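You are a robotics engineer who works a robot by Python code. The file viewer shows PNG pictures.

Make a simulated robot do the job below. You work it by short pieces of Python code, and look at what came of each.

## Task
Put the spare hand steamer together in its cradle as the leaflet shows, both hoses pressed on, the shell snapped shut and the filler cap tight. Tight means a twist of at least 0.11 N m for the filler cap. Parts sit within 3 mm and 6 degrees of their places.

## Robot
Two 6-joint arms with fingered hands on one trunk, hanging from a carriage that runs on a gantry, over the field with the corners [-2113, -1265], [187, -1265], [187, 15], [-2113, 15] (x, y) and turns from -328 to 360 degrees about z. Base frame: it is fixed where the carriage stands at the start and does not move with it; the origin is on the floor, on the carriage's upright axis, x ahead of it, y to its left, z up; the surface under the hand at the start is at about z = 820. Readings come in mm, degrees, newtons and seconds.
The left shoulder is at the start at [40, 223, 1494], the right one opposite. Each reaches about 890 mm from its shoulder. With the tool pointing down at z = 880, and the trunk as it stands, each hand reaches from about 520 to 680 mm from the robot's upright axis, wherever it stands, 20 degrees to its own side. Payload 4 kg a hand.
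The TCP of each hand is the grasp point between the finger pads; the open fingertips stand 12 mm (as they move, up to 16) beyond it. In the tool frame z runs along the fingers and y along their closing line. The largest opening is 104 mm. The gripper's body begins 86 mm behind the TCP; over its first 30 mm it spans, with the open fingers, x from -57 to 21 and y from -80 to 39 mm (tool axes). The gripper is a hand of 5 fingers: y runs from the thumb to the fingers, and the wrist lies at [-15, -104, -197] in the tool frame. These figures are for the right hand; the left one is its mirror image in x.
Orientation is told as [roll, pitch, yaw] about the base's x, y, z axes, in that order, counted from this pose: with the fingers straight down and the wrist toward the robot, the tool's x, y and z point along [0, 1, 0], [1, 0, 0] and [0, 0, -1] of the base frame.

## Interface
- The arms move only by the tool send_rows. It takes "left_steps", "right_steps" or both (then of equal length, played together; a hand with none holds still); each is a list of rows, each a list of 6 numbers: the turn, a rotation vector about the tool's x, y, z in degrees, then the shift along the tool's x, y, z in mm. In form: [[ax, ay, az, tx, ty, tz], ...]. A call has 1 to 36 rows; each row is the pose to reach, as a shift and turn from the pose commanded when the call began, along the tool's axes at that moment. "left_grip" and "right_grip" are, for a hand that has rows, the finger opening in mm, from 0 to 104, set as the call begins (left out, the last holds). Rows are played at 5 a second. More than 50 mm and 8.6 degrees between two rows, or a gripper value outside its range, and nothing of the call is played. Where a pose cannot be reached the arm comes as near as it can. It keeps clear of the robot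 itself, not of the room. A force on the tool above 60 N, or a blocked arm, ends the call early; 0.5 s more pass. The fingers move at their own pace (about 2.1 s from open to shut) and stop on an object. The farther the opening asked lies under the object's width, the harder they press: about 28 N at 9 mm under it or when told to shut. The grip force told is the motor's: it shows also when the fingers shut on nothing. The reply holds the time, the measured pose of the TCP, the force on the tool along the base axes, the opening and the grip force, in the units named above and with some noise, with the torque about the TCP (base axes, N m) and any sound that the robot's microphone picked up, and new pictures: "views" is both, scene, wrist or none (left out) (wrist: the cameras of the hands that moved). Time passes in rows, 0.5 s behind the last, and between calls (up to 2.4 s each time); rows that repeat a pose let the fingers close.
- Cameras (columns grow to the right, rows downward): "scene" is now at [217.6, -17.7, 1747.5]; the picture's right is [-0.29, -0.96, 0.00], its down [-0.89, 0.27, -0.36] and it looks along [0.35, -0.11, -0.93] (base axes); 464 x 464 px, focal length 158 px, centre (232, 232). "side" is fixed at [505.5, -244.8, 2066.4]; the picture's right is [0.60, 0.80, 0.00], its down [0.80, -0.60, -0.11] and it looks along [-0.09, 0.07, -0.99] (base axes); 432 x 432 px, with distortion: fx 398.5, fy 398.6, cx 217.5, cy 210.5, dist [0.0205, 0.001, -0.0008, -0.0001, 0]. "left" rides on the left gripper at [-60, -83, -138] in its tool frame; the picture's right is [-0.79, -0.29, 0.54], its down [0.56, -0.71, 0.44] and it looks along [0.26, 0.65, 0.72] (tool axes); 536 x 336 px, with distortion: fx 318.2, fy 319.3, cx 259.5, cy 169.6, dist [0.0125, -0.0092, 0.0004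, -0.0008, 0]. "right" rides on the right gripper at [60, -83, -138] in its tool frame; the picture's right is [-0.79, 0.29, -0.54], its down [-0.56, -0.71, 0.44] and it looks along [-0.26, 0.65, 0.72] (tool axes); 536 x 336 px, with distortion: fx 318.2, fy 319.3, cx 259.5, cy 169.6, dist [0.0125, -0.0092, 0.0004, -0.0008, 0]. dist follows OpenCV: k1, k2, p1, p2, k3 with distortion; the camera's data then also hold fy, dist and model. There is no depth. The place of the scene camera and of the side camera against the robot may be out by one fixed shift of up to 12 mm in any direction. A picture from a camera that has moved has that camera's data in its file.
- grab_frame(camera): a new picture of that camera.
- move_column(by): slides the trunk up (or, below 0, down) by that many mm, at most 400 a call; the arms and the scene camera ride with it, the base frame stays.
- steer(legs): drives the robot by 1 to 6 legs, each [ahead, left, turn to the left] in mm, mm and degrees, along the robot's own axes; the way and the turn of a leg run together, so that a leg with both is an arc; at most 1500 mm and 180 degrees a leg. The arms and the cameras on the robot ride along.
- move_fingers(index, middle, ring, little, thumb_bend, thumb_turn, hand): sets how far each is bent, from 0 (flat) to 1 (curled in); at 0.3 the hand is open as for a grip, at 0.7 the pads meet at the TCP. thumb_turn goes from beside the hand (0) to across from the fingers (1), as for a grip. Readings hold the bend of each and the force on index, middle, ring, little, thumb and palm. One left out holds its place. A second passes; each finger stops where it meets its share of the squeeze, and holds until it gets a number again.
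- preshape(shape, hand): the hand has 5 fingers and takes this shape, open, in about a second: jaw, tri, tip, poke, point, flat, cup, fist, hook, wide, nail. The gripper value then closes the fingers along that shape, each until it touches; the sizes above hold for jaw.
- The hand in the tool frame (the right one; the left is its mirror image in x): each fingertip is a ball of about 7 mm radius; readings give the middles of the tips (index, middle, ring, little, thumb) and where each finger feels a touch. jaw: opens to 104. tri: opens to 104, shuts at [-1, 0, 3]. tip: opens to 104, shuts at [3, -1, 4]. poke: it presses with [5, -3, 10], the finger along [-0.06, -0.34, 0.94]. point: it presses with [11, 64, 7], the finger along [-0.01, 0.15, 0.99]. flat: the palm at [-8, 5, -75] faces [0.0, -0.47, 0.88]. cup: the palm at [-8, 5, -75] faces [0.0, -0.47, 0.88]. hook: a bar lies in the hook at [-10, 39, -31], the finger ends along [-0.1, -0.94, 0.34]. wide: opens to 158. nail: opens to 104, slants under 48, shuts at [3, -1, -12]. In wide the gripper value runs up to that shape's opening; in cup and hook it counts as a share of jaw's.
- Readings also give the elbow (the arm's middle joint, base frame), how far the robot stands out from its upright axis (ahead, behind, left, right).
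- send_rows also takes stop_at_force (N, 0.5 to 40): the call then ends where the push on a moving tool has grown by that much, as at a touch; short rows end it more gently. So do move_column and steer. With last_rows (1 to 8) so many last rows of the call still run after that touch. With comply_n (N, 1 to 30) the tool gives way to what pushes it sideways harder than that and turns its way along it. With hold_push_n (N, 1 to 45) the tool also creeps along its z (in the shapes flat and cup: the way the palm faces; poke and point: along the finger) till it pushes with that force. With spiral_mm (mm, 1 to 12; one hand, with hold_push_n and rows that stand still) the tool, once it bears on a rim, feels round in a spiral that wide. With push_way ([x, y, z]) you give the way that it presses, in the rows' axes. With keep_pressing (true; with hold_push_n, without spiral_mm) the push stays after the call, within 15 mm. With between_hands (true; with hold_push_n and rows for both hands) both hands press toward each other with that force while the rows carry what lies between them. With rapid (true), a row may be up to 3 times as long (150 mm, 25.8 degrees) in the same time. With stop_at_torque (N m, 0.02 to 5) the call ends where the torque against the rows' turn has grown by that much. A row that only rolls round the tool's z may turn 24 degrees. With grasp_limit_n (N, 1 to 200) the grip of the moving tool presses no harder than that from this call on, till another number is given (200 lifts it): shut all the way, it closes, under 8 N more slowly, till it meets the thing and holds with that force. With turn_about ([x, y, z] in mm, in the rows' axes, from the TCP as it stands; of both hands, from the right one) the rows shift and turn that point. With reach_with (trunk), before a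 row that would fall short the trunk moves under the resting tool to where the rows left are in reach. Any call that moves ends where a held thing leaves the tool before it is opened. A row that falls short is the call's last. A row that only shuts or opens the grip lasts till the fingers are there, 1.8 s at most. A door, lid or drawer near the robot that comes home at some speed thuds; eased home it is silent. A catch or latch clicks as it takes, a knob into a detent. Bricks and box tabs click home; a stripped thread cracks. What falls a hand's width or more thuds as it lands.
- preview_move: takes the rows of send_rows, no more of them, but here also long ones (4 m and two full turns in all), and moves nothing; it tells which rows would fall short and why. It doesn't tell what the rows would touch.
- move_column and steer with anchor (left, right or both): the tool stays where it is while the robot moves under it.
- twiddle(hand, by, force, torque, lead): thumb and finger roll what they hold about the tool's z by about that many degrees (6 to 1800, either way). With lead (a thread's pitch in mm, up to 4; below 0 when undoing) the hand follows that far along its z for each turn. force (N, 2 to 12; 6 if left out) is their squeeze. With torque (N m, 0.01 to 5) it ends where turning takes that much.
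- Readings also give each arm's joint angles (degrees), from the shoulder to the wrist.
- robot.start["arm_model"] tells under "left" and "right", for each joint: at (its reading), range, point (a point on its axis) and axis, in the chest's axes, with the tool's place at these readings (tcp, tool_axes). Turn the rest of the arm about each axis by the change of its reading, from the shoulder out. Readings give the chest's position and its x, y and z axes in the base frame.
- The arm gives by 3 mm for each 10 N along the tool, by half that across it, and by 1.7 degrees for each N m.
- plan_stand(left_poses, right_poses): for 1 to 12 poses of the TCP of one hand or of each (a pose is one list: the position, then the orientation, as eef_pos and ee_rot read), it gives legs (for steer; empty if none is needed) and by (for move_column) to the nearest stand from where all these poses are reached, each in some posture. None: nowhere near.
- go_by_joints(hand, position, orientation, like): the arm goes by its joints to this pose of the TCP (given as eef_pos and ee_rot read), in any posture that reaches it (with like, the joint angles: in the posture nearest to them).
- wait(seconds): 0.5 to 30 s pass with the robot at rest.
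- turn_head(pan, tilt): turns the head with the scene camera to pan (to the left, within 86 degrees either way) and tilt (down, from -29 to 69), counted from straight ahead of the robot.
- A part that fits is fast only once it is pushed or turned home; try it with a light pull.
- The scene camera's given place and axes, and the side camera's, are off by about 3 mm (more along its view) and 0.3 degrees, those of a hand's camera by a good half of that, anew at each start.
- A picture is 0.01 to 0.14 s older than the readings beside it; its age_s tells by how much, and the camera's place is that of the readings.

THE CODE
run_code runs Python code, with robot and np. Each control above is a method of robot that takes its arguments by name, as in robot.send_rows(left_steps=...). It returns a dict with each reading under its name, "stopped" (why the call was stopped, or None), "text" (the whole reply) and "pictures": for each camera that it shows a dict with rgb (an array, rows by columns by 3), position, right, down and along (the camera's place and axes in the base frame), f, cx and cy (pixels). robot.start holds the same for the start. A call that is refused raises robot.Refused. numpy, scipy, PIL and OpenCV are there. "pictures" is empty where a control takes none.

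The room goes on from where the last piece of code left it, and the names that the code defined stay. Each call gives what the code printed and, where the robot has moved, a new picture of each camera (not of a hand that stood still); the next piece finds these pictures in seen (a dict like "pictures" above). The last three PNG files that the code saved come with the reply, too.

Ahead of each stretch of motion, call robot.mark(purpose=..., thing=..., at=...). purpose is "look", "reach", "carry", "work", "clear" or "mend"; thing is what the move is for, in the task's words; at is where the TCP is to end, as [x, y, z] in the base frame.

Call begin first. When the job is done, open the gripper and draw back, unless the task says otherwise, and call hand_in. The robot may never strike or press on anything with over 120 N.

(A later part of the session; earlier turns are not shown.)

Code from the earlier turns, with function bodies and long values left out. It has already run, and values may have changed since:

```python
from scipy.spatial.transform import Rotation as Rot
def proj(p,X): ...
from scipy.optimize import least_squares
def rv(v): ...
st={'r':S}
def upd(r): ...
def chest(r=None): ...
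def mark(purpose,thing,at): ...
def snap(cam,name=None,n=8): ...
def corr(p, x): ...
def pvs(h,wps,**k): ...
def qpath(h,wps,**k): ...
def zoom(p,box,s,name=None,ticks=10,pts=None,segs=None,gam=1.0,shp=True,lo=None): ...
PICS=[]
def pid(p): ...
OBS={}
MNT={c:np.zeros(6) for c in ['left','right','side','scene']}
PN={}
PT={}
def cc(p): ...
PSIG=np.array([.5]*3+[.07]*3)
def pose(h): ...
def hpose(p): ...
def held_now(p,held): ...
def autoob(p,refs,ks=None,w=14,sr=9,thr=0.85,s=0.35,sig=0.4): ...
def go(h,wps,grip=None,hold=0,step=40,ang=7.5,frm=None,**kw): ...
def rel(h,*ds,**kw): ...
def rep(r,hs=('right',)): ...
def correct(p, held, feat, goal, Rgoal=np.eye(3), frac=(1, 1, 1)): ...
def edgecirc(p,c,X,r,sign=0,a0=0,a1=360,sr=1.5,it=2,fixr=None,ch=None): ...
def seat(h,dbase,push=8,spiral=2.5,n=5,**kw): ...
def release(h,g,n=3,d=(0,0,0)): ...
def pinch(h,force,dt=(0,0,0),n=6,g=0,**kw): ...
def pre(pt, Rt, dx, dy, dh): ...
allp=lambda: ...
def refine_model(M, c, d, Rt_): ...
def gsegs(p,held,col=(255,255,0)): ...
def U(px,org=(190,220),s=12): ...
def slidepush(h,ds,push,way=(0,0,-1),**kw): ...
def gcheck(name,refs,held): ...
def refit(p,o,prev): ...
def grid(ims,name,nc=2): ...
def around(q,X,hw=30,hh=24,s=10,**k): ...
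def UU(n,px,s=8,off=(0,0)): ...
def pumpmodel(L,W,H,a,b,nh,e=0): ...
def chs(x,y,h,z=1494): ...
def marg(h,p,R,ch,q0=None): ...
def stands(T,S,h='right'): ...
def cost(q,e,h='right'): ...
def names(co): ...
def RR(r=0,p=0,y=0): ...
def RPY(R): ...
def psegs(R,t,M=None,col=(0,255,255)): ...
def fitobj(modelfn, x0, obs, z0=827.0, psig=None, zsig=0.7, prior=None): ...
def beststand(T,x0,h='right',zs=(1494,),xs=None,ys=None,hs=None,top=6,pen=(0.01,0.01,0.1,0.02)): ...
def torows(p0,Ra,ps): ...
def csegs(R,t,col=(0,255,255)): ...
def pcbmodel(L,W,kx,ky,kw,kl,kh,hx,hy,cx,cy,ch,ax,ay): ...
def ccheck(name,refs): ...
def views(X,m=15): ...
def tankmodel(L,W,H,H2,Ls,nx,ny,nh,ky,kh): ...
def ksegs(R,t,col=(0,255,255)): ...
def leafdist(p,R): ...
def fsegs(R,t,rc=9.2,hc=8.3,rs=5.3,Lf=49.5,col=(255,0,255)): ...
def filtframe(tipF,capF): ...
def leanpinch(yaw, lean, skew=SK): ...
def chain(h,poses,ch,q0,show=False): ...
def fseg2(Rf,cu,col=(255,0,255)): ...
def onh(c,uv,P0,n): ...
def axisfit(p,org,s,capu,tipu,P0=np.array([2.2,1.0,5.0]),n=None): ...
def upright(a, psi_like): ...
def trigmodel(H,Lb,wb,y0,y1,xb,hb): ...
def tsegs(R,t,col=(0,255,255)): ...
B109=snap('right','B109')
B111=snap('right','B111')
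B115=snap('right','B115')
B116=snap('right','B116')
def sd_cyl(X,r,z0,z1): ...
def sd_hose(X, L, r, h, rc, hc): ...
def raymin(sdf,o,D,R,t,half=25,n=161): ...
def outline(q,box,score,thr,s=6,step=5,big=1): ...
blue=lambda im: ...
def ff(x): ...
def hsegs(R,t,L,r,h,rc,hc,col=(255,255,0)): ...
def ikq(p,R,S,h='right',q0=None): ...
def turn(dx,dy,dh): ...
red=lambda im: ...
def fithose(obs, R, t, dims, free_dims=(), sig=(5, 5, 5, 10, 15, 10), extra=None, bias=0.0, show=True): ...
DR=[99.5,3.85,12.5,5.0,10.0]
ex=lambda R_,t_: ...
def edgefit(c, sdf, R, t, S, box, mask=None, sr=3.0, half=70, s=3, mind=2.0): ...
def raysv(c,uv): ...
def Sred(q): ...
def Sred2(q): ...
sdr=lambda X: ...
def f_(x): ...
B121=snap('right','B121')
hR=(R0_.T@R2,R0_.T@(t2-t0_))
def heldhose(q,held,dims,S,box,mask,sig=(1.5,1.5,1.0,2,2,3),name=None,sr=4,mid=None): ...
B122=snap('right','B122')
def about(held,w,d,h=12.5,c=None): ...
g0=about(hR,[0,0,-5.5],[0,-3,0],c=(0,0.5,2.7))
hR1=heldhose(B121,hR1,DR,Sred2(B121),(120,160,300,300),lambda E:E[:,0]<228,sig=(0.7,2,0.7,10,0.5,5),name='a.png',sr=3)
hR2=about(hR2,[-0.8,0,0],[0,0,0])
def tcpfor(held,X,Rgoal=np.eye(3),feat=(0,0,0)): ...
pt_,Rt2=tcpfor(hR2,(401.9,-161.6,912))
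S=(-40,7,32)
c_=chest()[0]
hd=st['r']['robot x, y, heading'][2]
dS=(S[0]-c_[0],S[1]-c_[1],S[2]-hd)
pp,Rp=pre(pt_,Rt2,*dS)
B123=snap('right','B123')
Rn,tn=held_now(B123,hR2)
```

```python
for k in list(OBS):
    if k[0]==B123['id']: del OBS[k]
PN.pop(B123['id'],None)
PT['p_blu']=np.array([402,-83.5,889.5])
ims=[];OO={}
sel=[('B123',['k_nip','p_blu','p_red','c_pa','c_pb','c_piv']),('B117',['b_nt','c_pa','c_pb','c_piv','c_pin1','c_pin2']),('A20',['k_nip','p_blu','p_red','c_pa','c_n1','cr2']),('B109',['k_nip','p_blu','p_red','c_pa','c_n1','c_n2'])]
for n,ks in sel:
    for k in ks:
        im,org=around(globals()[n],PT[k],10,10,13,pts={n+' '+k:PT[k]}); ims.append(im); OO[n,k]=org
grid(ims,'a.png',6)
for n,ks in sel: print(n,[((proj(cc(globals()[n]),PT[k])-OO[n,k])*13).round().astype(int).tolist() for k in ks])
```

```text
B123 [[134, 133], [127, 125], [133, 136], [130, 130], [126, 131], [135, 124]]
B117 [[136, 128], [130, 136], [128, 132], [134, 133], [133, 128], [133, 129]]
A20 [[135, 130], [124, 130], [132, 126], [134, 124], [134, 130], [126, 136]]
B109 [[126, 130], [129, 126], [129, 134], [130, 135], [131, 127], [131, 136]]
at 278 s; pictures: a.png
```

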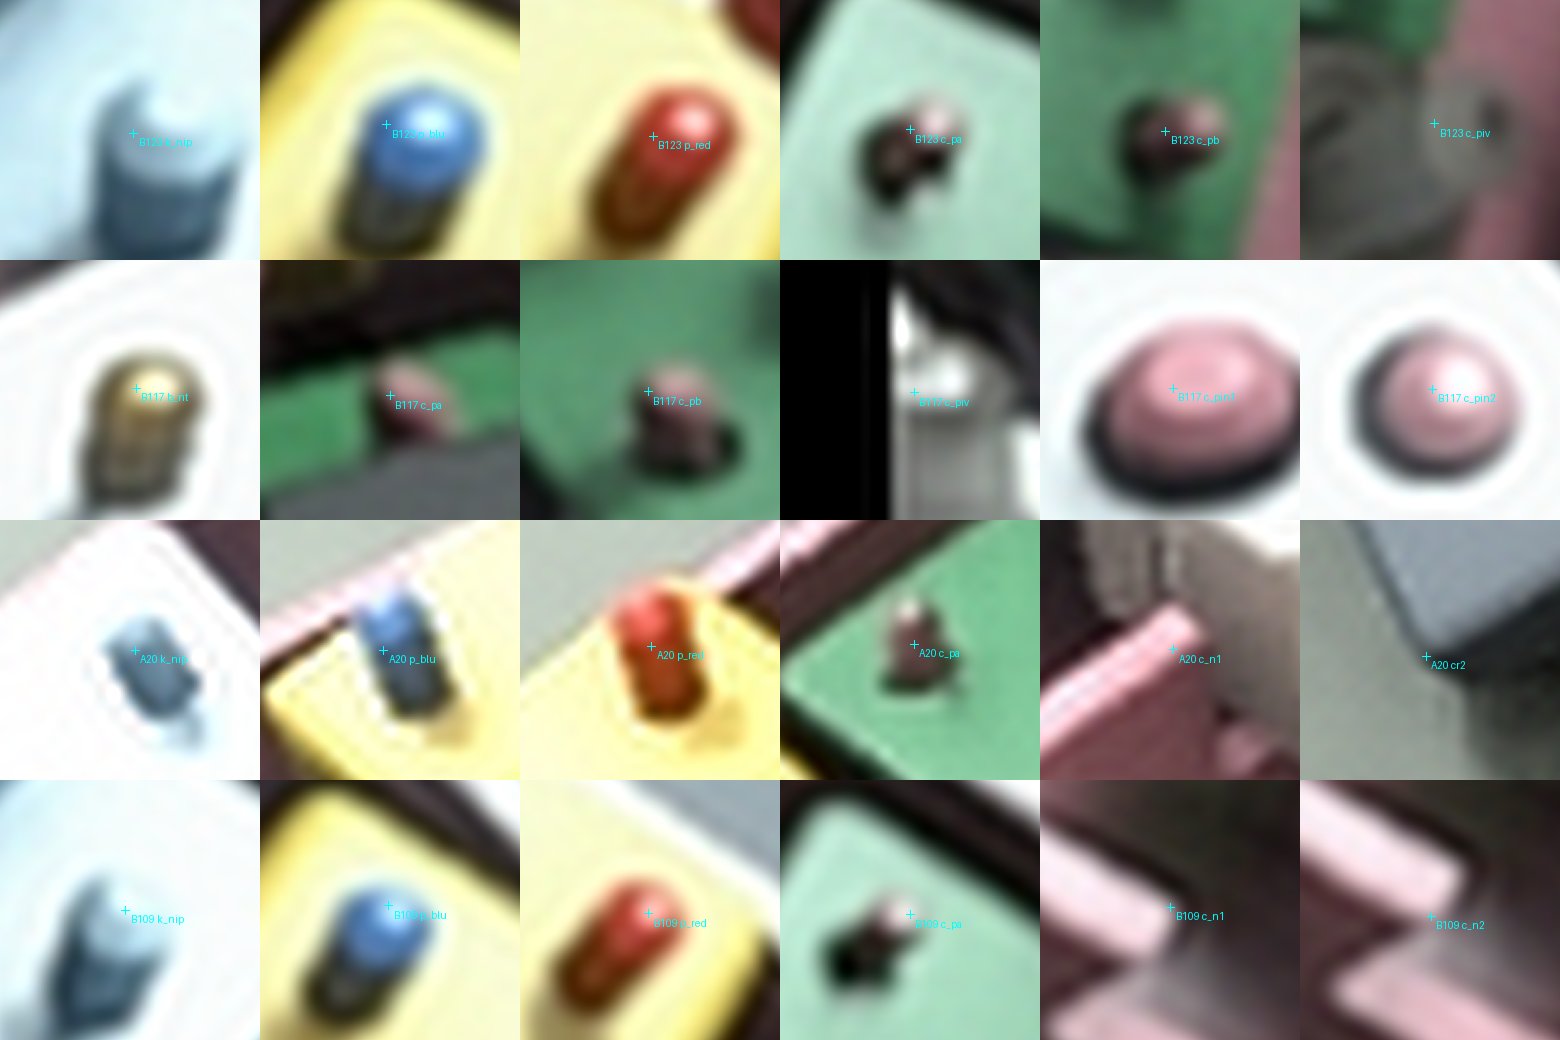

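```python
MO={'B123':{'k_nip':(169,142),'p_blu':(163,143),'p_red':(165,142),'c_pa':(155,122),'c_pb':(157,122),'c_piv':(170,125)},
'B117':{'b_nt':(149,145),'c_pa':(140,125),'c_pb':(158,135),'c_piv':(165,125),'c_pin1':(165,115),'c_pin2':(152,130)},
'A20':{'k_nip':(138,130),'p_blu':(127,100),'p_red':(128,98),'c_pa':(128,95),'c_n1':(132,83),'cr2':(140,132)},
'B109':{'k_nip':(120,145),'p_blu':(123,150),'p_red':(123,142),'c_pa':(123,135),'c_n1':(140,132),'c_n2':(140,145)}}
def minibundle(MOuv,free,sigfree=3.0,sigfix=0.4,extra=None):
    ks=sorted({k for d in MOuv.values() for k in d}); ns=list(MOuv)
    sg=np.array([sigfree if k in free else sigfix for k in ks])[:,None]
    def un(x): return {k:PT[k]+x[3*i:3*i+3] for i,k in enumerate(ks)},x[3*len(ks):].reshape(-1,6)
    def ff(x):
        Pp,C=un(x); out=[(x[:3*len(ks)].reshape(-1,3)/sg).ravel(),(C/(PSIG*1.5)).ravel()]
        for n,c in zip(ns,C):
            q=globals()[n]; cam=corr(q,MNT[q['cam']]+c); out+=[(proj(cam,Pp[k])-u)/0.45 for k,u in MOuv[n].items()]
        if extra: out.append(extra(Pp))
        return np.concatenate(out)
    s=least_squares(ff,np.zeros(3*len(ks)+6*len(ns)),loss='soft_l1',f_scale=2); Pp,C=un(s.x)
    sd=np.sqrt(np.diag(np.linalg.inv(s.jac.T@s.jac)))
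    for i,k in enumerate(ks): print(k,Pp[k].round(2),(Pp[k]-PT[k]).round(1),sd[3*i:3*i+3].round(1))
    print(C.round(2)); print('res',(s.fun[3*len(ks)+6*len(ns):]*.45).round(1))
    return Pp,dict(zip(ns,C))
MOuv={n:{k:np.array(OO[n,k])+np.array(v)/13 for k,v in d.items()} for n,d in MO.items()}
Pp,Cs=minibundle(MOuv,['k_nip','p_blu','p_red','b_nt'],sigfree=1.5)
print(PSIG)
```

```text
b_nt [ 401.2  -211.77  888.92] [-0.6 -0.5 -0.4] [0.6 0.6 1.4]
c_n1 [ 368.84 -133.91  872.66] [ 0.3 -0.3  0.3] [0.3 0.3 0.4]
c_n2 [ 365.93 -133.93  872.48] [ 0.1 -0.3  0.1] [0.3 0.3 0.4]
c_pa [ 405.6  -133.55  873.51] [-0.1  0.4  0.3] [0.2 0.2 0.3]
c_pb [ 394.75 -179.82  872.73] [ 0.3 -0.2 -0.1] [0.2 0.2 0.3]
c_pin1 [ 362.58 -211.65  885.02] [0.3 0.1 0.1] [0.2 0.3 0.4]
c_pin2 [ 406.75 -249.94  884.49] [-0.1 -0.2 -0. ] [0.3 0.3 0.4]
c_piv [ 377.35 -175.74  896.14] [ 0.1 -0.1  0.1] [0.2 0.2 0.3]
cr2 [312.45  37.62 834.01] [-0.5 -0.1 -0.2] [0.4 0.3 0.4]
k_nip [401.47 -60.37 888.57] [ 0.5  0.3 -1.7] [0.6 0.3 0.9]
p_blu [401.07 -83.88 889.89] [-0.9 -0.4  0.4] [0.6 0.3 0.8]
p_red [ 401.7  -111.94  889.66] [-0.3  0.1  0.2] [0.6 0.3 0.8]
[[-1.12 -0.06 -0.16 -0.02 -0.06 -0.  ]
 [-0.62  0.15 -0.32 -0.   -0.02 -0.  ]
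 [ 0.18  0.83  0.65 -0.04 -0.02  0.22]
 [-0.43 -0.47 -0.18  0.03 -0.03  0.02]]
res [ 0.1  0.1 -0.1 -0.1 -0.1 -0.2 -0.1  0.2  0.   0.3 -0.  -0.4  0.  -0.   0.3  0.  -0.  -0.3 -0.2  0.3 -0.1  0.1 -0.  -0.1 -0.3 -0.5  0.4  0.3  0.2  0.1 -0.1
  0.1  0.2  0.5 -0.3 -0.4 -0.3  0.1  0.3 -0.3  0.1  0.1  0.1  0.1 -0.1 -0.1 -0.3 -0. ]
[0.5  0.5  0.5  0.07 0.07 0.07]
at 278 s; pictures: none, as the robot has not moved
```

```python
for k in ['k_nip','p_blu','p_red','b_nt']:
    for kk in [kk for kk in OBS if kk[1]==k]: del OBS[kk]
    PT[k]=Pp[k]
for n,d in MOuv.items():
    q=globals()[n]
    for k,u in d.items(): OBS[(pid(q),k)]=(u,0.4)
    PN[pid(q)]=Cs[n]
hR2=about(hR2,[0.3,0,0],[0.1,0,0])
GR=np.array([401.45,-161.85,895.0]); RG=rv([0,0,-0.2])
d=correct(B123,hR2,(0,0,0),GR,RG)
r=rel('right',d+[0,0,4,0,0,0],d,step=6,hold=1)
B124=snap('right','B124')
KS=['k_nip','p_blu','p_red','c_pa','c_pb','c_piv']
autoob(B124,[B123],ks=KS,thr=0.8)
d=correct(B124,hR2,(0,0,0),GR,RG)
Rn,tn=held_now(B124,hR2)
zoom(cc(B124),(20,130,280,330),4.5,'a.png',segs=hsegs(Rn,tn,*DR),pts={k:PT[k] for k in KS+['b_nt']})
```

```text
part point [ 400.96 -162.91  908.42] turn [-0.15 -0.54 -0.55] shift [  0.28   1.08 -13.38]
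right t 279.3 p [404.0, -169.0, 909.0] rot [1.0, -6.4, -5.6] F [0.1, 1.0, -0.5] T [0.0, 0.02, 0.01] open 1.4 gf 15.1 ff [9.1, 4.7, 0.1, 0.0, 13.8, 0.1]
matched ['p_blu', 'c_pa']
located [-0.85  0.73 -0.96 -0.05 -0.05 -0.01] rms 0.42
part point [ 401.12 -162.08  893.9 ] turn [0.04 0.37 0.36] shift [0.47 0.23 1.08]
at 279 s; pictures: scene, right, side, a.png
```

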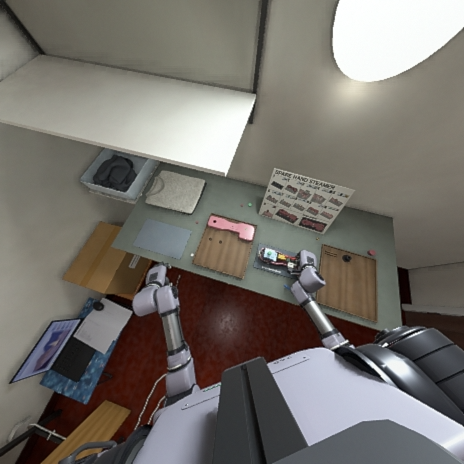

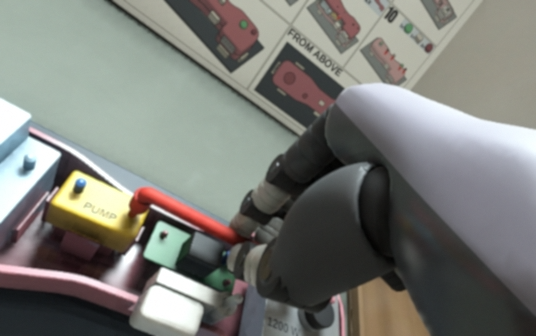

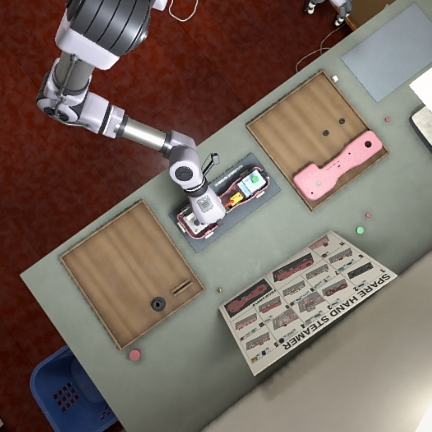

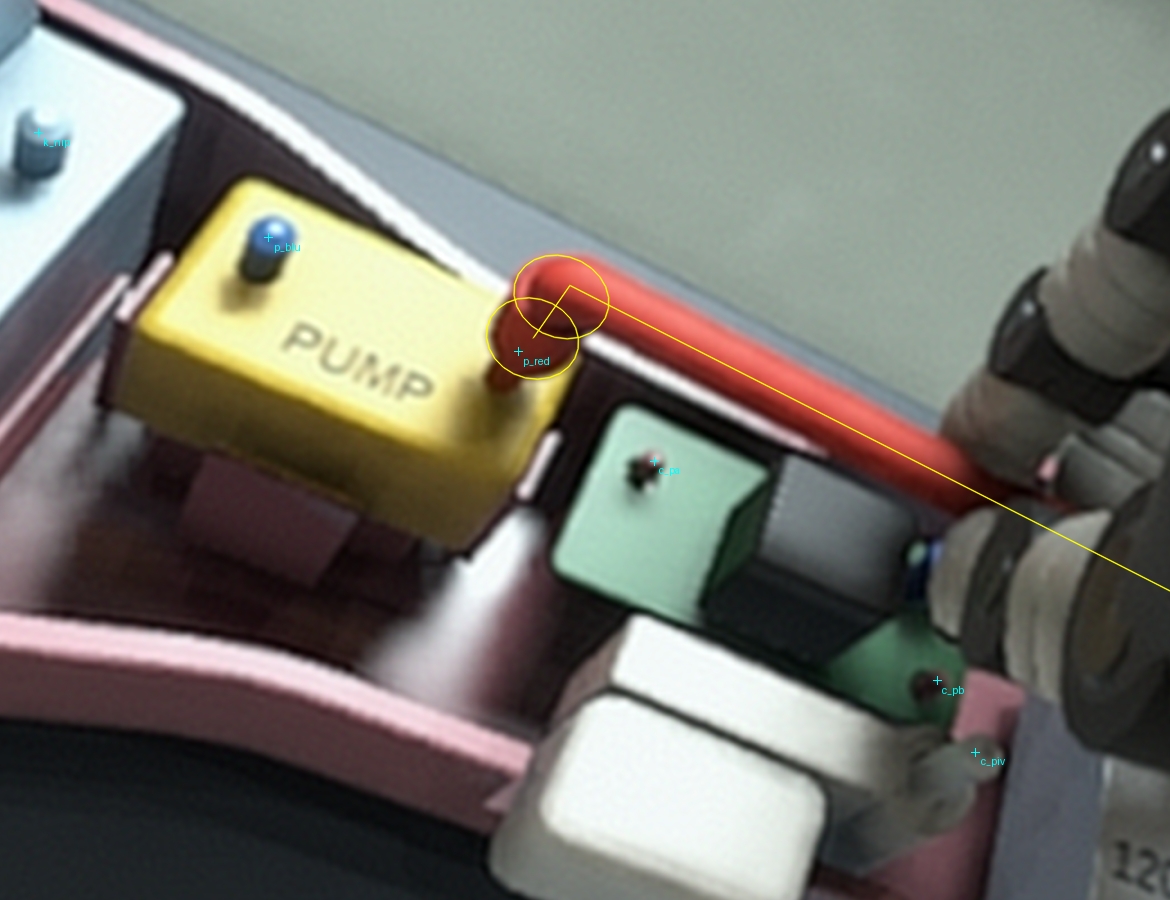

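```python
r=rel('right',(0.4,0.1,-1,0,0.3,0.3),(0.4,0.1,-12,0,0.3,0.3),step=2.5,stop_at_force=4)
B125=snap('right','B125')
autoob(B125,[B124,B123],ks=['k_nip','p_blu','c_pa','c_pb','c_piv'],thr=0.8)
hR3=heldhose(B125,hR2,DR,Sred2(B125),(120,160,300,300),lambda E:(E[:,0]<228)&~((E[:,0]<140)&(E[:,1]>205)),sig=(0.3,0.5,0.5,2,1.5,1.5),sr=3)
d=correct(B125,hR3,(0,0,0),GR,RG)
Rn,tn=held_now(B125,hR3)
zoom(cc(B125),(20,130,280,330),4.5,'a.png',segs=hsegs(Rn,tn,*DR),pts={k:PT[k] for k in KS+['b_nt']})
```

```text
STOPPED: stopped in row 6 (right hand): the force on the tool changed by as much as was asked; the commanded pose now l
right t 281.3 p [406.3, -168.9, 896.9] rot [0.9, -5.9, -5.1] F [-1.6, -0.9, 2.6] T [0.01, 0.03, 0.0] open 1.4 gf 14.9 ff [9.2, 4.8, 0.1, 0.0, 15.5, 0.0]
  | heard: snap
matched ['p_blu', 'c_pa']
located [ 0.19 -0.78 -0.36  0.02  0.01  0.02] rms 0.61
x [-0.04  0.04 -0.03 -0.23  0.08 -0.   -0.16] +- [0.1 0.2 0.4 1.4 0.4 0.3 0.1] rms 0.44 | t [ 5.83 -4.35 15.13] rot [179.4  -5.9  85.1] [99.5  3.7 12.5  5.  10. ]
rel. turn (tool) [ 5.9 -0.9 -4.9] axis mid [ 6.1 -3.1  2.7]
part point [ 402.91 -161.75  882.14] turn [ 0.13  0.02 -0.19] shift [-1.47 -0.15 12.84]
at 281 s; pictures: scene, right, side, a.png
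```

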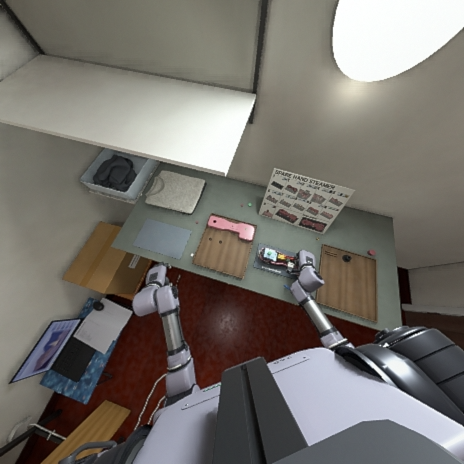

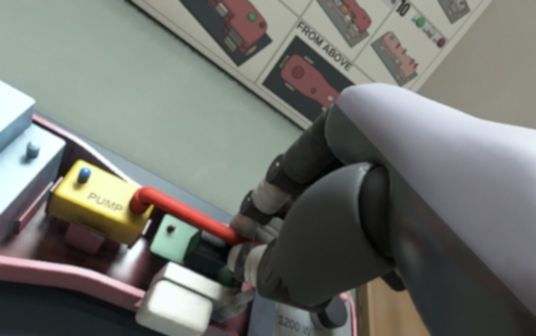

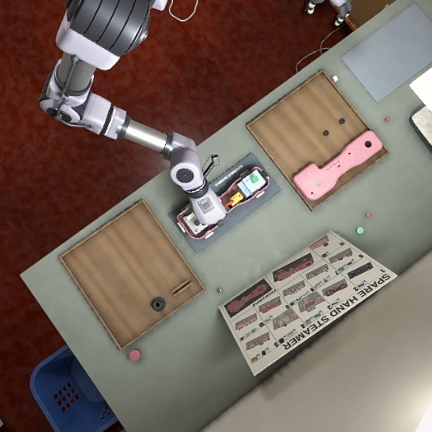

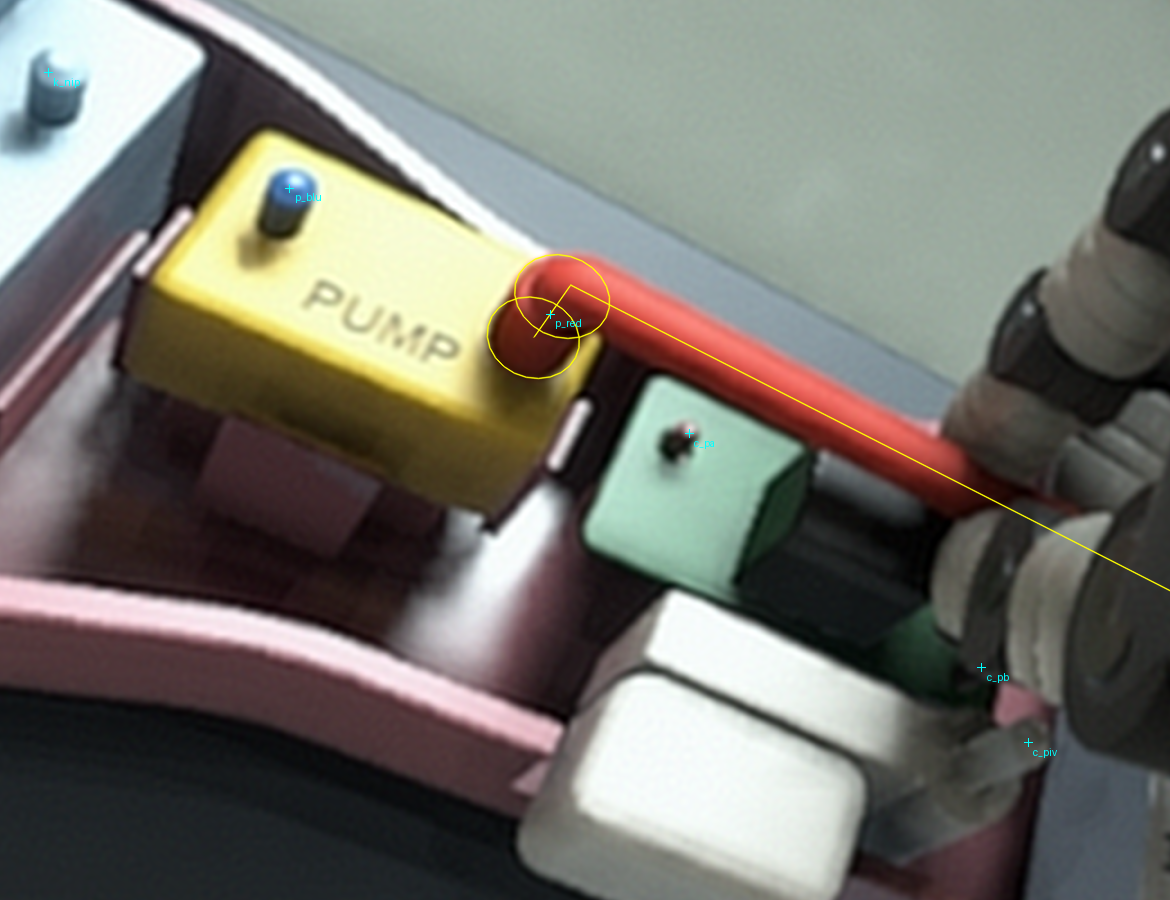

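```python
mark('work','red hose',(405.5,-169,896))
r=slidepush('right',[(-0.6,0,0)]*4,9)
print(r['text'][:100]); z1=pose('right')[0]
r=rel('right',(0,0,5),step=1.2,stop_at_force=11); 
r=upd(robot.wait(seconds=0.5)); rep(r,('right',))
B126=snap('right','B126')
autoob(B126,[B125,B124,B123],ks=['k_nip','p_blu','c_pa','c_pb','c_piv'],thr=0.8)
hR3=heldhose(B126,hR2,DR,Sred2(B126),(120,160,300,300),lambda E:(E[:,0]<228)&~((E[:,0]<140)&(E[:,1]>205)),sig=(0.3,0.5,0.5,2,1.5,1.5),sr=3)
d=correct(B126,hR3,(0,0,0),GR,RG)
Rn,tn=held_now(B126,hR3)
zoom(cc(B126),(20,130,280,330),4.5,'a.png',segs=hsegs(Rn,tn,*DR),pts={k:PT[k] for k in KS+['b_nt']})
```

```text
right t 282.2 p [405.1, -168.8, 896.2] rot [0.9, -6.0, -5.0] F [-0.4, -1.1, 7.4] T [-0.01, 0.01, 0.03] open 1.7 gf 15.0 ff [9.7, 5.3, 0.0, 0.1, 16.2, 0.0]
["right joints allow a turn about the tool's z of: [130.0, -200.0]"]
time_s: 282.2
left_eef_pos: [131.5, 431.9, 955.2]
left_ee_rot: [-0.3, -0.1, 33.6]
left_contact_force
right t 283.6 p [404.9, -168.2, 897.5] rot [0.9, -5.9, -5.0] F [0.1, -0.5, 0.5] T [0.01, -0.02, 0.0] open 1.5 gf 15.4 ff [9.4, 5.0, 0.1, 0.0, 14.4, 0.0]
right t 284.1 p [404.9, -168.2, 897.5] rot [0.9, -5.9, -5.0] F [0.1, -0.2, 1.2] T [0.01, -0.01, 0.04] open 1.5 gf 14.5 ff [9.2, 5.1, 0.0, 0.0, 14.6, 0.0]
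matched ['p_blu', 'c_pa']
located [-0.62  0.39 -0.68 -0.03 -0.04  0.  ] rms 0.43
x [ 0.29 -0.09  0.03 -1.02  0.55 -0.06 -0.17] +- [0.1 0.2 0.4 1.6 0.3 0.2 0.1] rms 0.46 | t [ 6.26 -4.31 15.21] rot [179.8  -5.1  85. ] [99.5  3.7 12.5  5.  10. ]
rel. turn (tool) [ 5.1 -0.4 -5. ] axis mid [ 6.4 -3.2  2.8]
part point [ 402.75 -161.73  883.07] turn [-0.25  0.93 -0.28] shift [-1.08 -0.06 11.92]
at 284 s; pictures: scene, side, a.png
```

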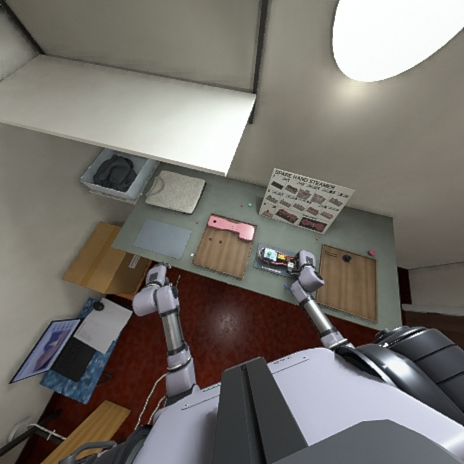

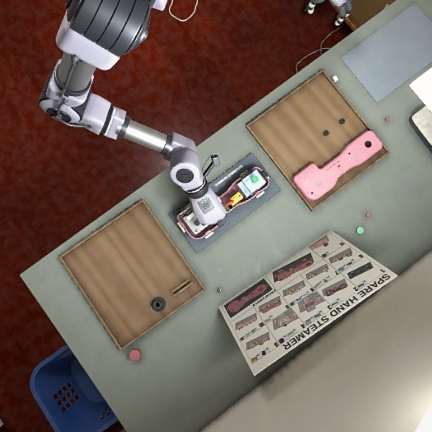

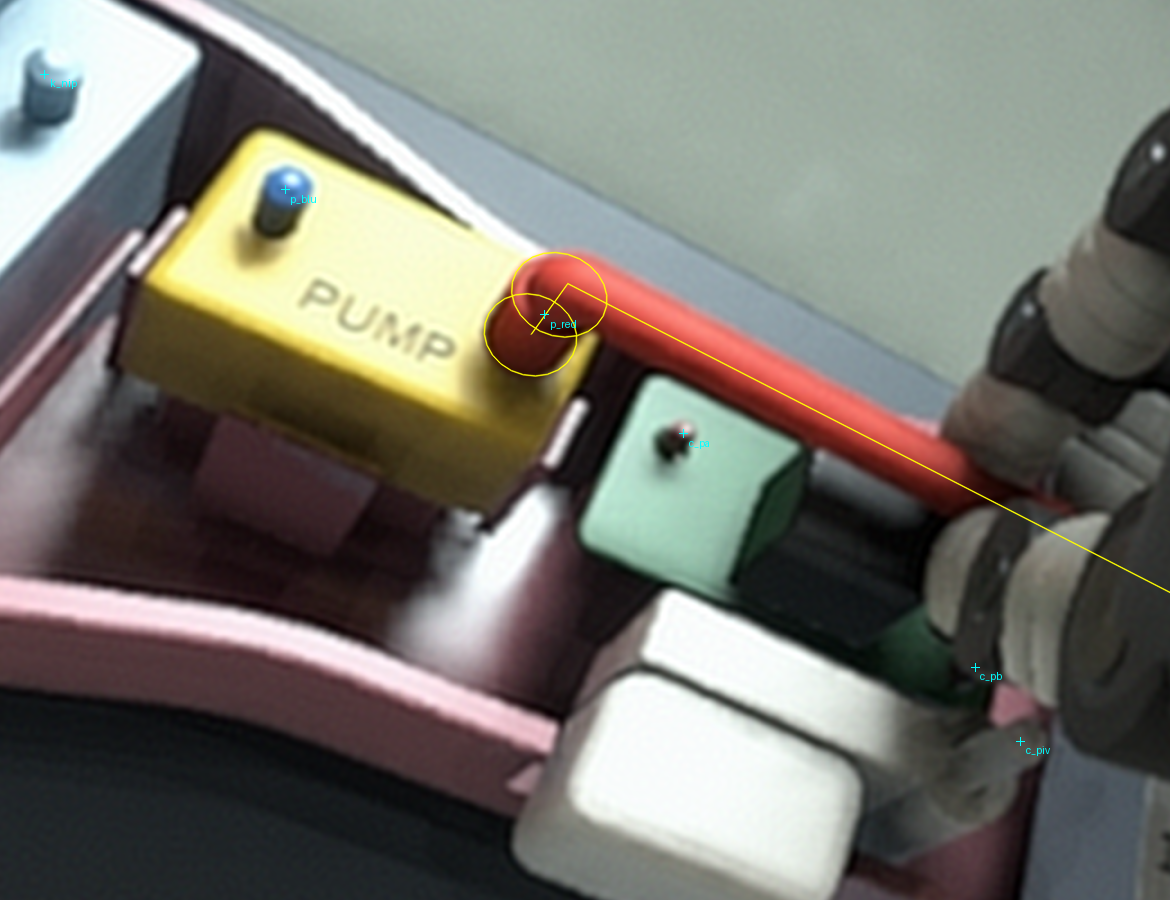

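```python
r=rel('right',(0,0,2.2),step=1.2,hold=3)
B127=snap('right','B127')
autoob(B127,[B126,B125,B124,B123],ks=['k_nip','p_blu','c_pa','c_pb','c_piv'],thr=0.8)
hR3=heldhose(B127,hR2,DR,Sred2(B127),(120,160,300,300),lambda E:(E[:,0]<228)&~((E[:,0]<140)&(E[:,1]>205)),sig=(0.3,0.5,0.5,2,1.5,1.5),sr=3)
d=correct(B127,hR3,(0,0,0),GR,RG)
a,b=[zoom(cc(q),(40,140,260,320),3.5) for q in (B126,B127)]; grid([a,b],'a.png')
print(r['text'][-1200:])
```

```text
right t 285.2 p [403.7, -168.5, 901.0] rot [0.9, -5.9, -5.1] F [-0.6, -0.2, -4.3] T [0.01, -0.02, 0.03] open 1.4 gf 15.2 ff [8.6, 4.9, 0.0, 0.0, 14.0, 0.1]
matched ['k_nip', 'p_blu', 'c_pa']
located [ 0.5  -0.59  0.28  0.01  0.03  0.05] rms 0.49
x [ 0.31 -0.43  0.2  -0.86  0.44  0.15 -0.41] +- [0.1 0.3 0.5 1.6 0.3 0.2 0.1] rms 0.32 | t [ 6.27 -4.68 15.38] rot [179.7  -5.3  85.2] [99.5  3.7 12.5  5.  10. ]
rel. turn (tool) [ 5.2 -0.5 -4.8] axis mid [ 6.4 -3.5  2.9]
part point [ 400.86 -161.6   884.99] turn [-0.08  0.78 -0.06] shift [ 0.79 -0.23  9.98]
.1]
left_fingertips: [[-9.1, 41.7, 3.0], [10.1, 42.2, 4.0], [30.1, 41.8, 0.0], [51.0, 39.1, -11.9], [0.5, -42.7, 3.0]]
left_joint angles: [-17.7, -3.7, 0.0, 112.7, -2.4, -57.7, -1.5]
left_elbow: [-184.6, 159.7, 1159.0]
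right_eef_pos: [403.7, -168.5, 901.0]
right_ee_rot: [0.9, -5.9, -5.1]
right_contact_force: [-0.6, -0.2, -4.3]
right_mean force: [-0.19, -0.23, -3.59]
right_torque: [0.01, -0.02, 0.03]
right_opening: 1.4
right_grasp_force: 15.2
right_shape: tri
right_bend: [0.7, 0.7, 1.0, 1.0, 0.66, 1.0]
right_finger forces: [8.6, 4.9, 0.0, 0.0, 14.0, 0.1]
right_fingertips: [[5.6, 4.1, 4.3], [-10.0, 5.8, 3.5], [-27.0, -4.4, -66.6], [-42.9, -7.0, -71.3], [0.6, -11.4, 2.3]]
right_touch: [[4.8, 0.5, 3.8], [-9.4, 1.8, 2.3], -, -, [-0.5, -7.8, 1.9]]
right_joint angles: [-34.1, 12.0, 0.0, 100.4, -32.8, -39.2, 69.2]
right_elbow: [16.1, -307.3, 1199.5]
right joints allow a turn about the tool's z of: [130.0, -190.0]
trunk travel left (down, up): [-667.0, 133.0]
robot x, y, heading: [-45.9, 9.8, 33.7]
stands out: [449.0, 192.0, 316.0, 456.0]
chest position: [-44.2, 11.9, 1493.7]
chest axes: [[0.8335, 0.5525, -0.0002], [-0.5525, 0.8335, 0.0002], [0.0003, 0.0, 1.0]]
head pan, tilt: [-17.1, 68.8]
at 285 s; pictures: scene, side, a.png
```

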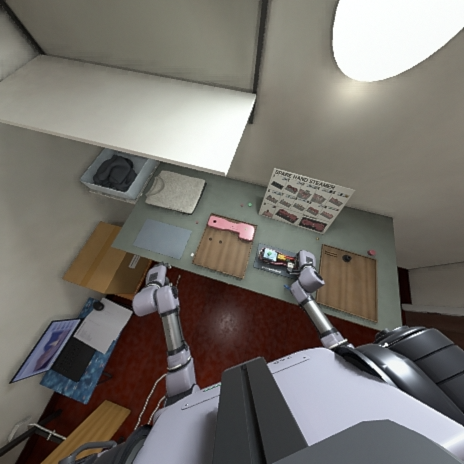

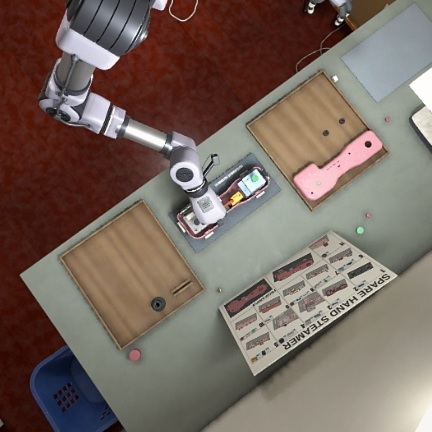

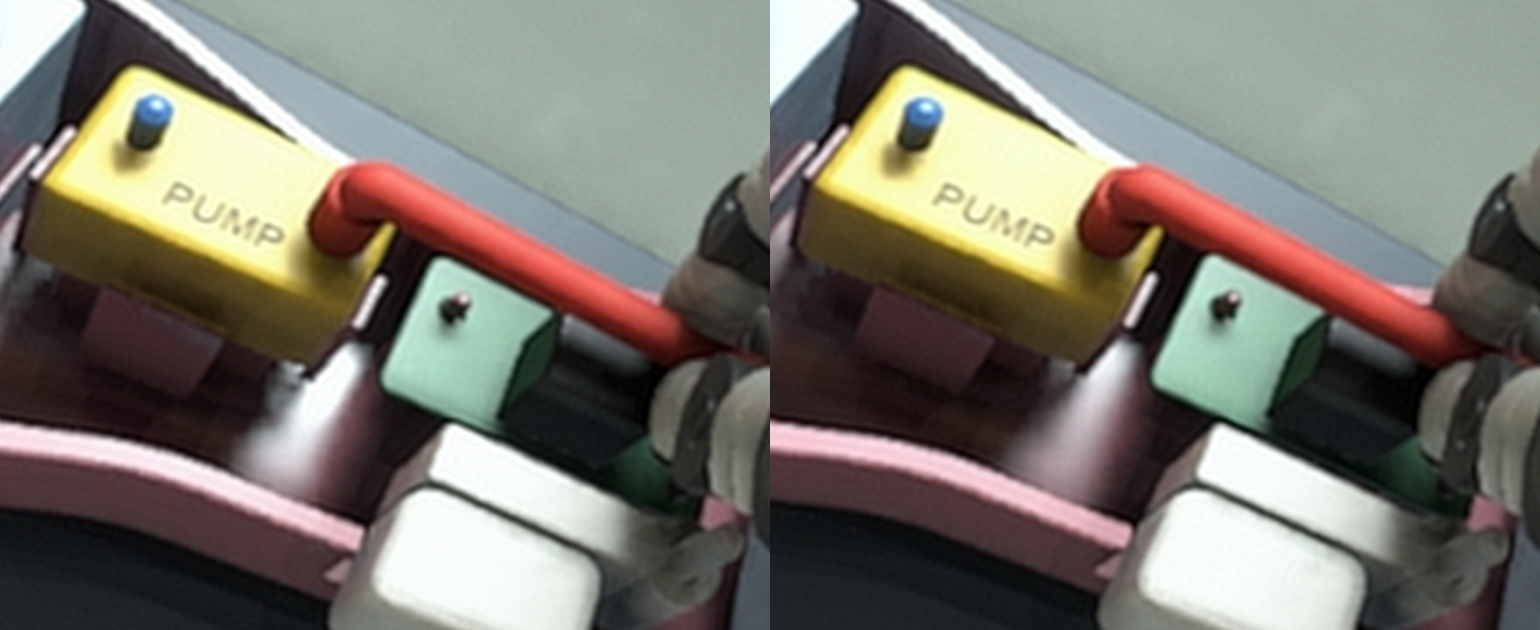

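```python
mark('clear','red hose',(403,-168,920))
r=rel('right',(0,0,-2),step=3)
r=release('right',17,n=3)
DB=[22.9,3.7,12.5,5.0,10.0]
Rb_=rv([0,0,-19.6]); tb_=np.array([259.1,-165.2,821.7])
Rg=RR(0,0,-23.5); pg=tb_+[0,0,12.5]-Rg@np.array([-1.2,-2.2,2.7]); print(pg)
mark('reach','blue hose',pg)
p0,R_=pose('right')
wps=[(p0+[0,0,24],R_,14),(np.array([345,-168,922.]),RR(0,-2,-12)),(pg+[12,0,55],RR(0,0,-21)),(pg+[0,0,22],Rg,20)]
print(pvs('right',wps))
r=go('right',wps[:1]); B128=snap('right','B128')
r=go('right',wps[1:],grip=26,hold=1)
B129=snap('right','B129')
zoom(cc(B128),(0,100,330,336),3.5,'a.png')
zoom(cc(B129),(170,170,320,320),6,'b.png',segs=hsegs(Rb_,tb_,*DB))
```

```text
right t 285.9 p [405.4, -167.6, 896.7] rot [0.9, -5.9, -5.0] F [0.0, -0.3, -2.9] T [0.04, -0.03, 0.02] open 1.4 gf 15.1 ff [8.9, 5.1, 0.1, 0.1, 13.6, 0.0]
right t 287.5 p [404.6, -169.1, 898.2] rot [0.9, -5.9, -5.1] F [-0.2, -0.1, 0.3] T [0.01, -0.02, -0.02] open 19.9 gf 0.1 ff [0.0, 0.0, 0.0, 0.1, 0.1, 0.0]
[ 261.6  -164.98  836.9 ]
every row is in reach
right t 288.4 p [404.8, -167.3, 921.2] rot [0.9, -5.9, -5.1] F [-0.2, 0.3, -0.4] T [-0.04, 0.01, -0.02] open 18.9 gf 0.0 ff [0.1, 0.0, 0.0, 0.1, 0.1, 0.0]
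right t 290.0 p [258.7, -162.9, 858.2] rot [-0.1, -0.1, -23.7] F [-0.1, 0.3, -0.4] T [0.02, -0.02, -0.02] open 26.2 gf 0.1 ff [0.0, 0.0, 0.0, 0.0, 0.0, 0.1]
at 290 s; pictures: scene, right, side, a.png, b.png
```

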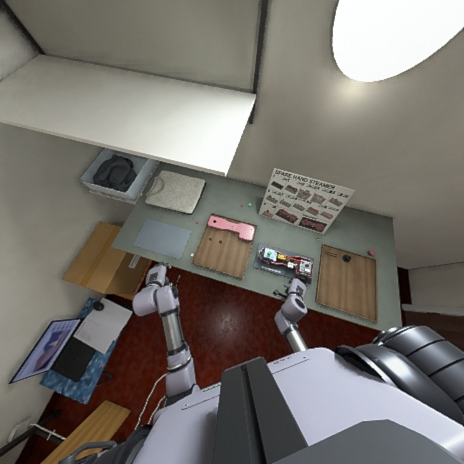

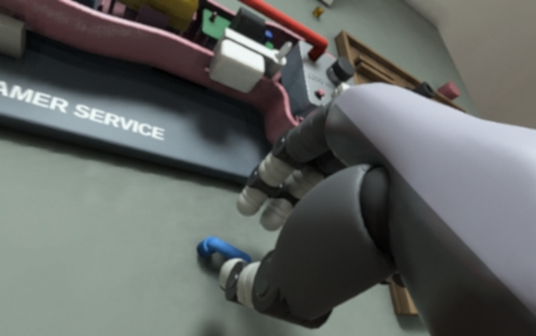

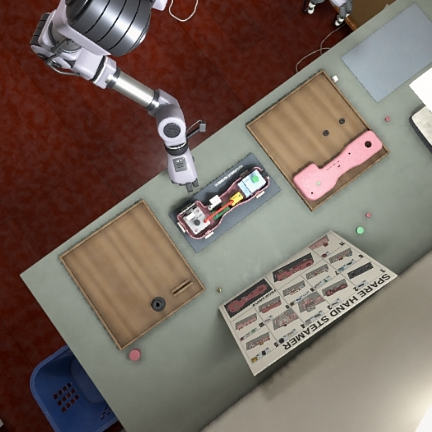

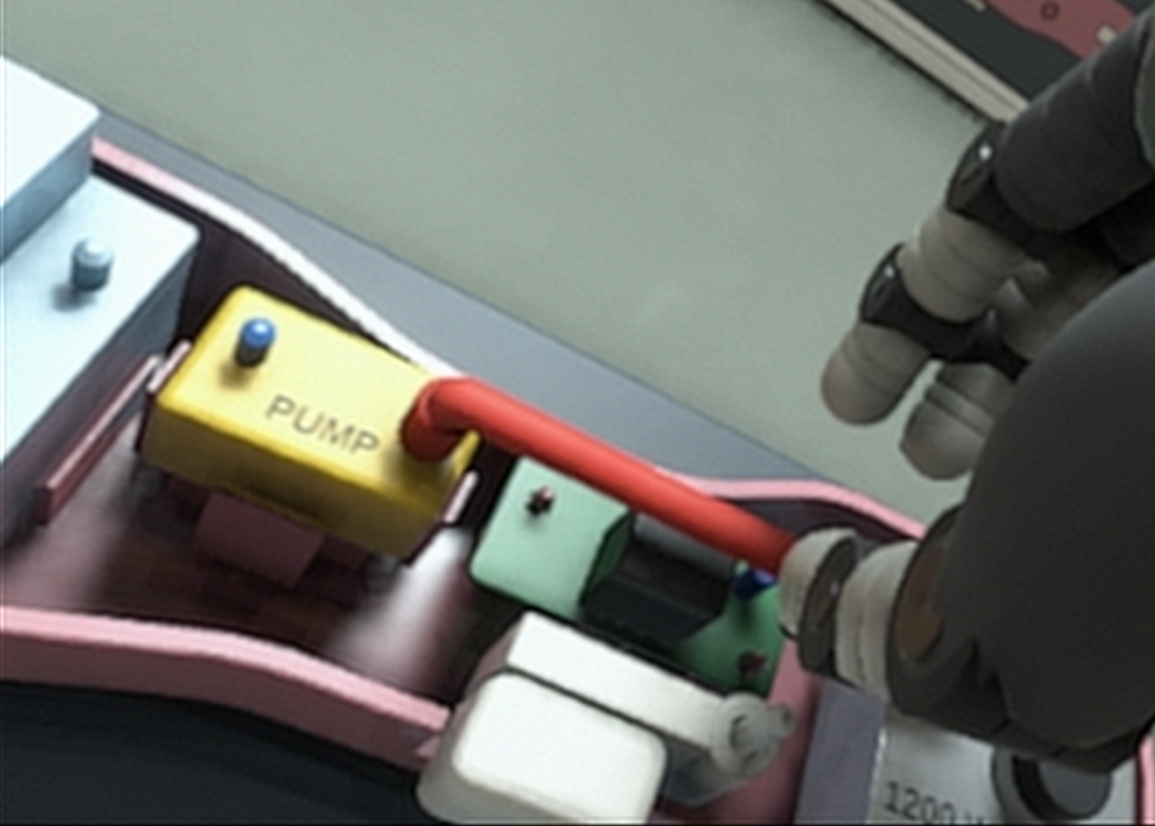

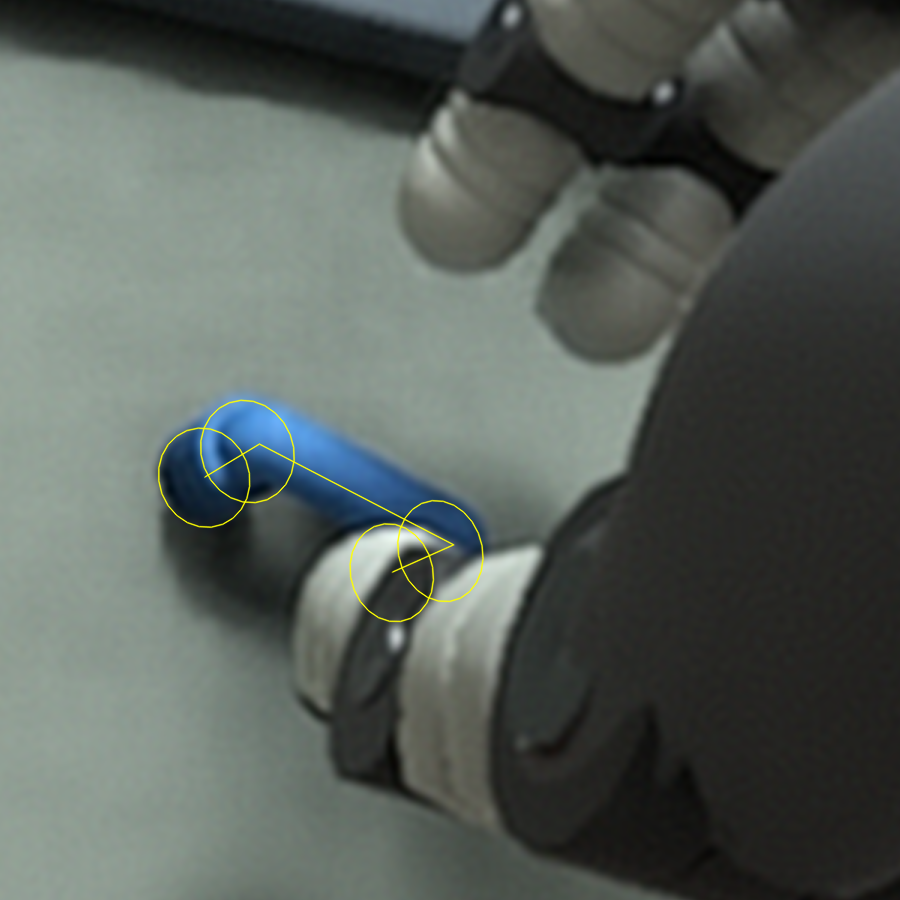

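```python
def Sblue(q):
    a=q['rgb'].astype(float); return a[...,2]-1.0*a[...,0]
sdb=lambda X:sd_hose(X,*DB)
E=edgefit(cc(B129),sdb,Rb_,tb_,Sblue(B129),(185,225,265,280),mask=lambda E:(E[:,1]<257)|(E[:,0]<215),half=35)
R1,t1,_=fithose([(cc(B129),E)],Rb_,tb_,DB,sig=(3,3,0.8,0.1,0.1,2),bias=-0.2)
t9,R9=hpose(B129); print(t9,pose('right')[0])
yw=Rot.from_matrix(R1).as_euler('xyz',degrees=True)[2]
Rg=RR(0,0,yw-3.5); pg=t1+[0,0,12.5]-Rg@np.array([-1.2,-2.2,2.5]); print(pg,pg-t9,yw)
autoob(B128,[B123,B127],ks=['k_nip','p_blu','c_pa','c_pb','c_piv'],thr=0.8)
zoom(cc(B129),(180,0,400,130),5,'a.png',pts={k:PT[k] for k in ['c_n1','c_pa','c_pb','c_piv','b_nt','c_pin1','c_pin2']},segs=hsegs(RG,np.array([401.45,-161.85,882.5]),*DR),gam=0.8)
```

```text
x [ 0.58 -0.05  0.05  0.    0.01 -0.28 -0.34] +- [0.3 0.4 0.8 0.1 0.1 0.7 0.1] rms 0.37 | t [ 259.68 -165.25  821.75] rot [ -0.    0.  -19.9] [22.9  3.7 12.5  5.  10. ]
[ 260.48 -162.4   859.85] [ 259.59 -162.65  859.03]
[ 262.18 -165.02  836.75] [  1.7   -2.62 -23.1 ] -19.884571022714052
matched ['p_blu', 'c_pa', 'c_pb']
located [-0.98 -0.32 -0.49 -0.   -0.05  0.04] rms 0.61
at 290 s; pictures: a.png
```

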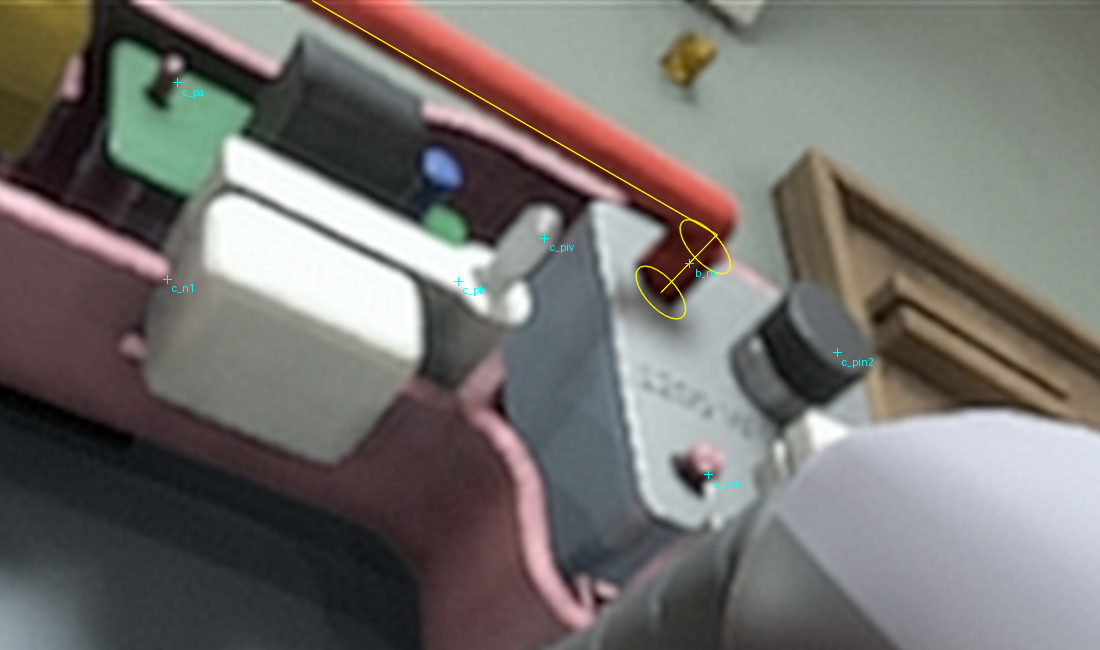

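```python
print([ (PICS[i].get('name'),k) for (i,k) in OBS if k in('t_V','t_C','t_E')])
ims=[]
edge=[([np.array([312.7,y,834.1]) for y in np.linspace(0,-290,20)],(0,255,255))]
zoom(cc(B129),(0,0,350,200),4,'a.png',pts={k:PT[k] for k in ['t_V','t_C','t_E','c_n1','c_n2','c_pa','c_piv','c_pin1']},segs=edge,gam=0.8)
i=[i for (i,k) in OBS if k=='t_V'][0]
im,o=around(PICS[i],PT['t_V'],60,40,5,pts={k:PT[k] for k in ['t_V','t_C','t_E']}); im.save('b.png')
```

```text
[(None, 't_E'), (None, 't_E'), (None, 't_E'), (None, 't_V'), (None, 't_C'), (None, 't_V'), (None, 't_C'), (None, 't_V'), (None, 't_C')]
at 290 s; pictures: a.png, b.png
```

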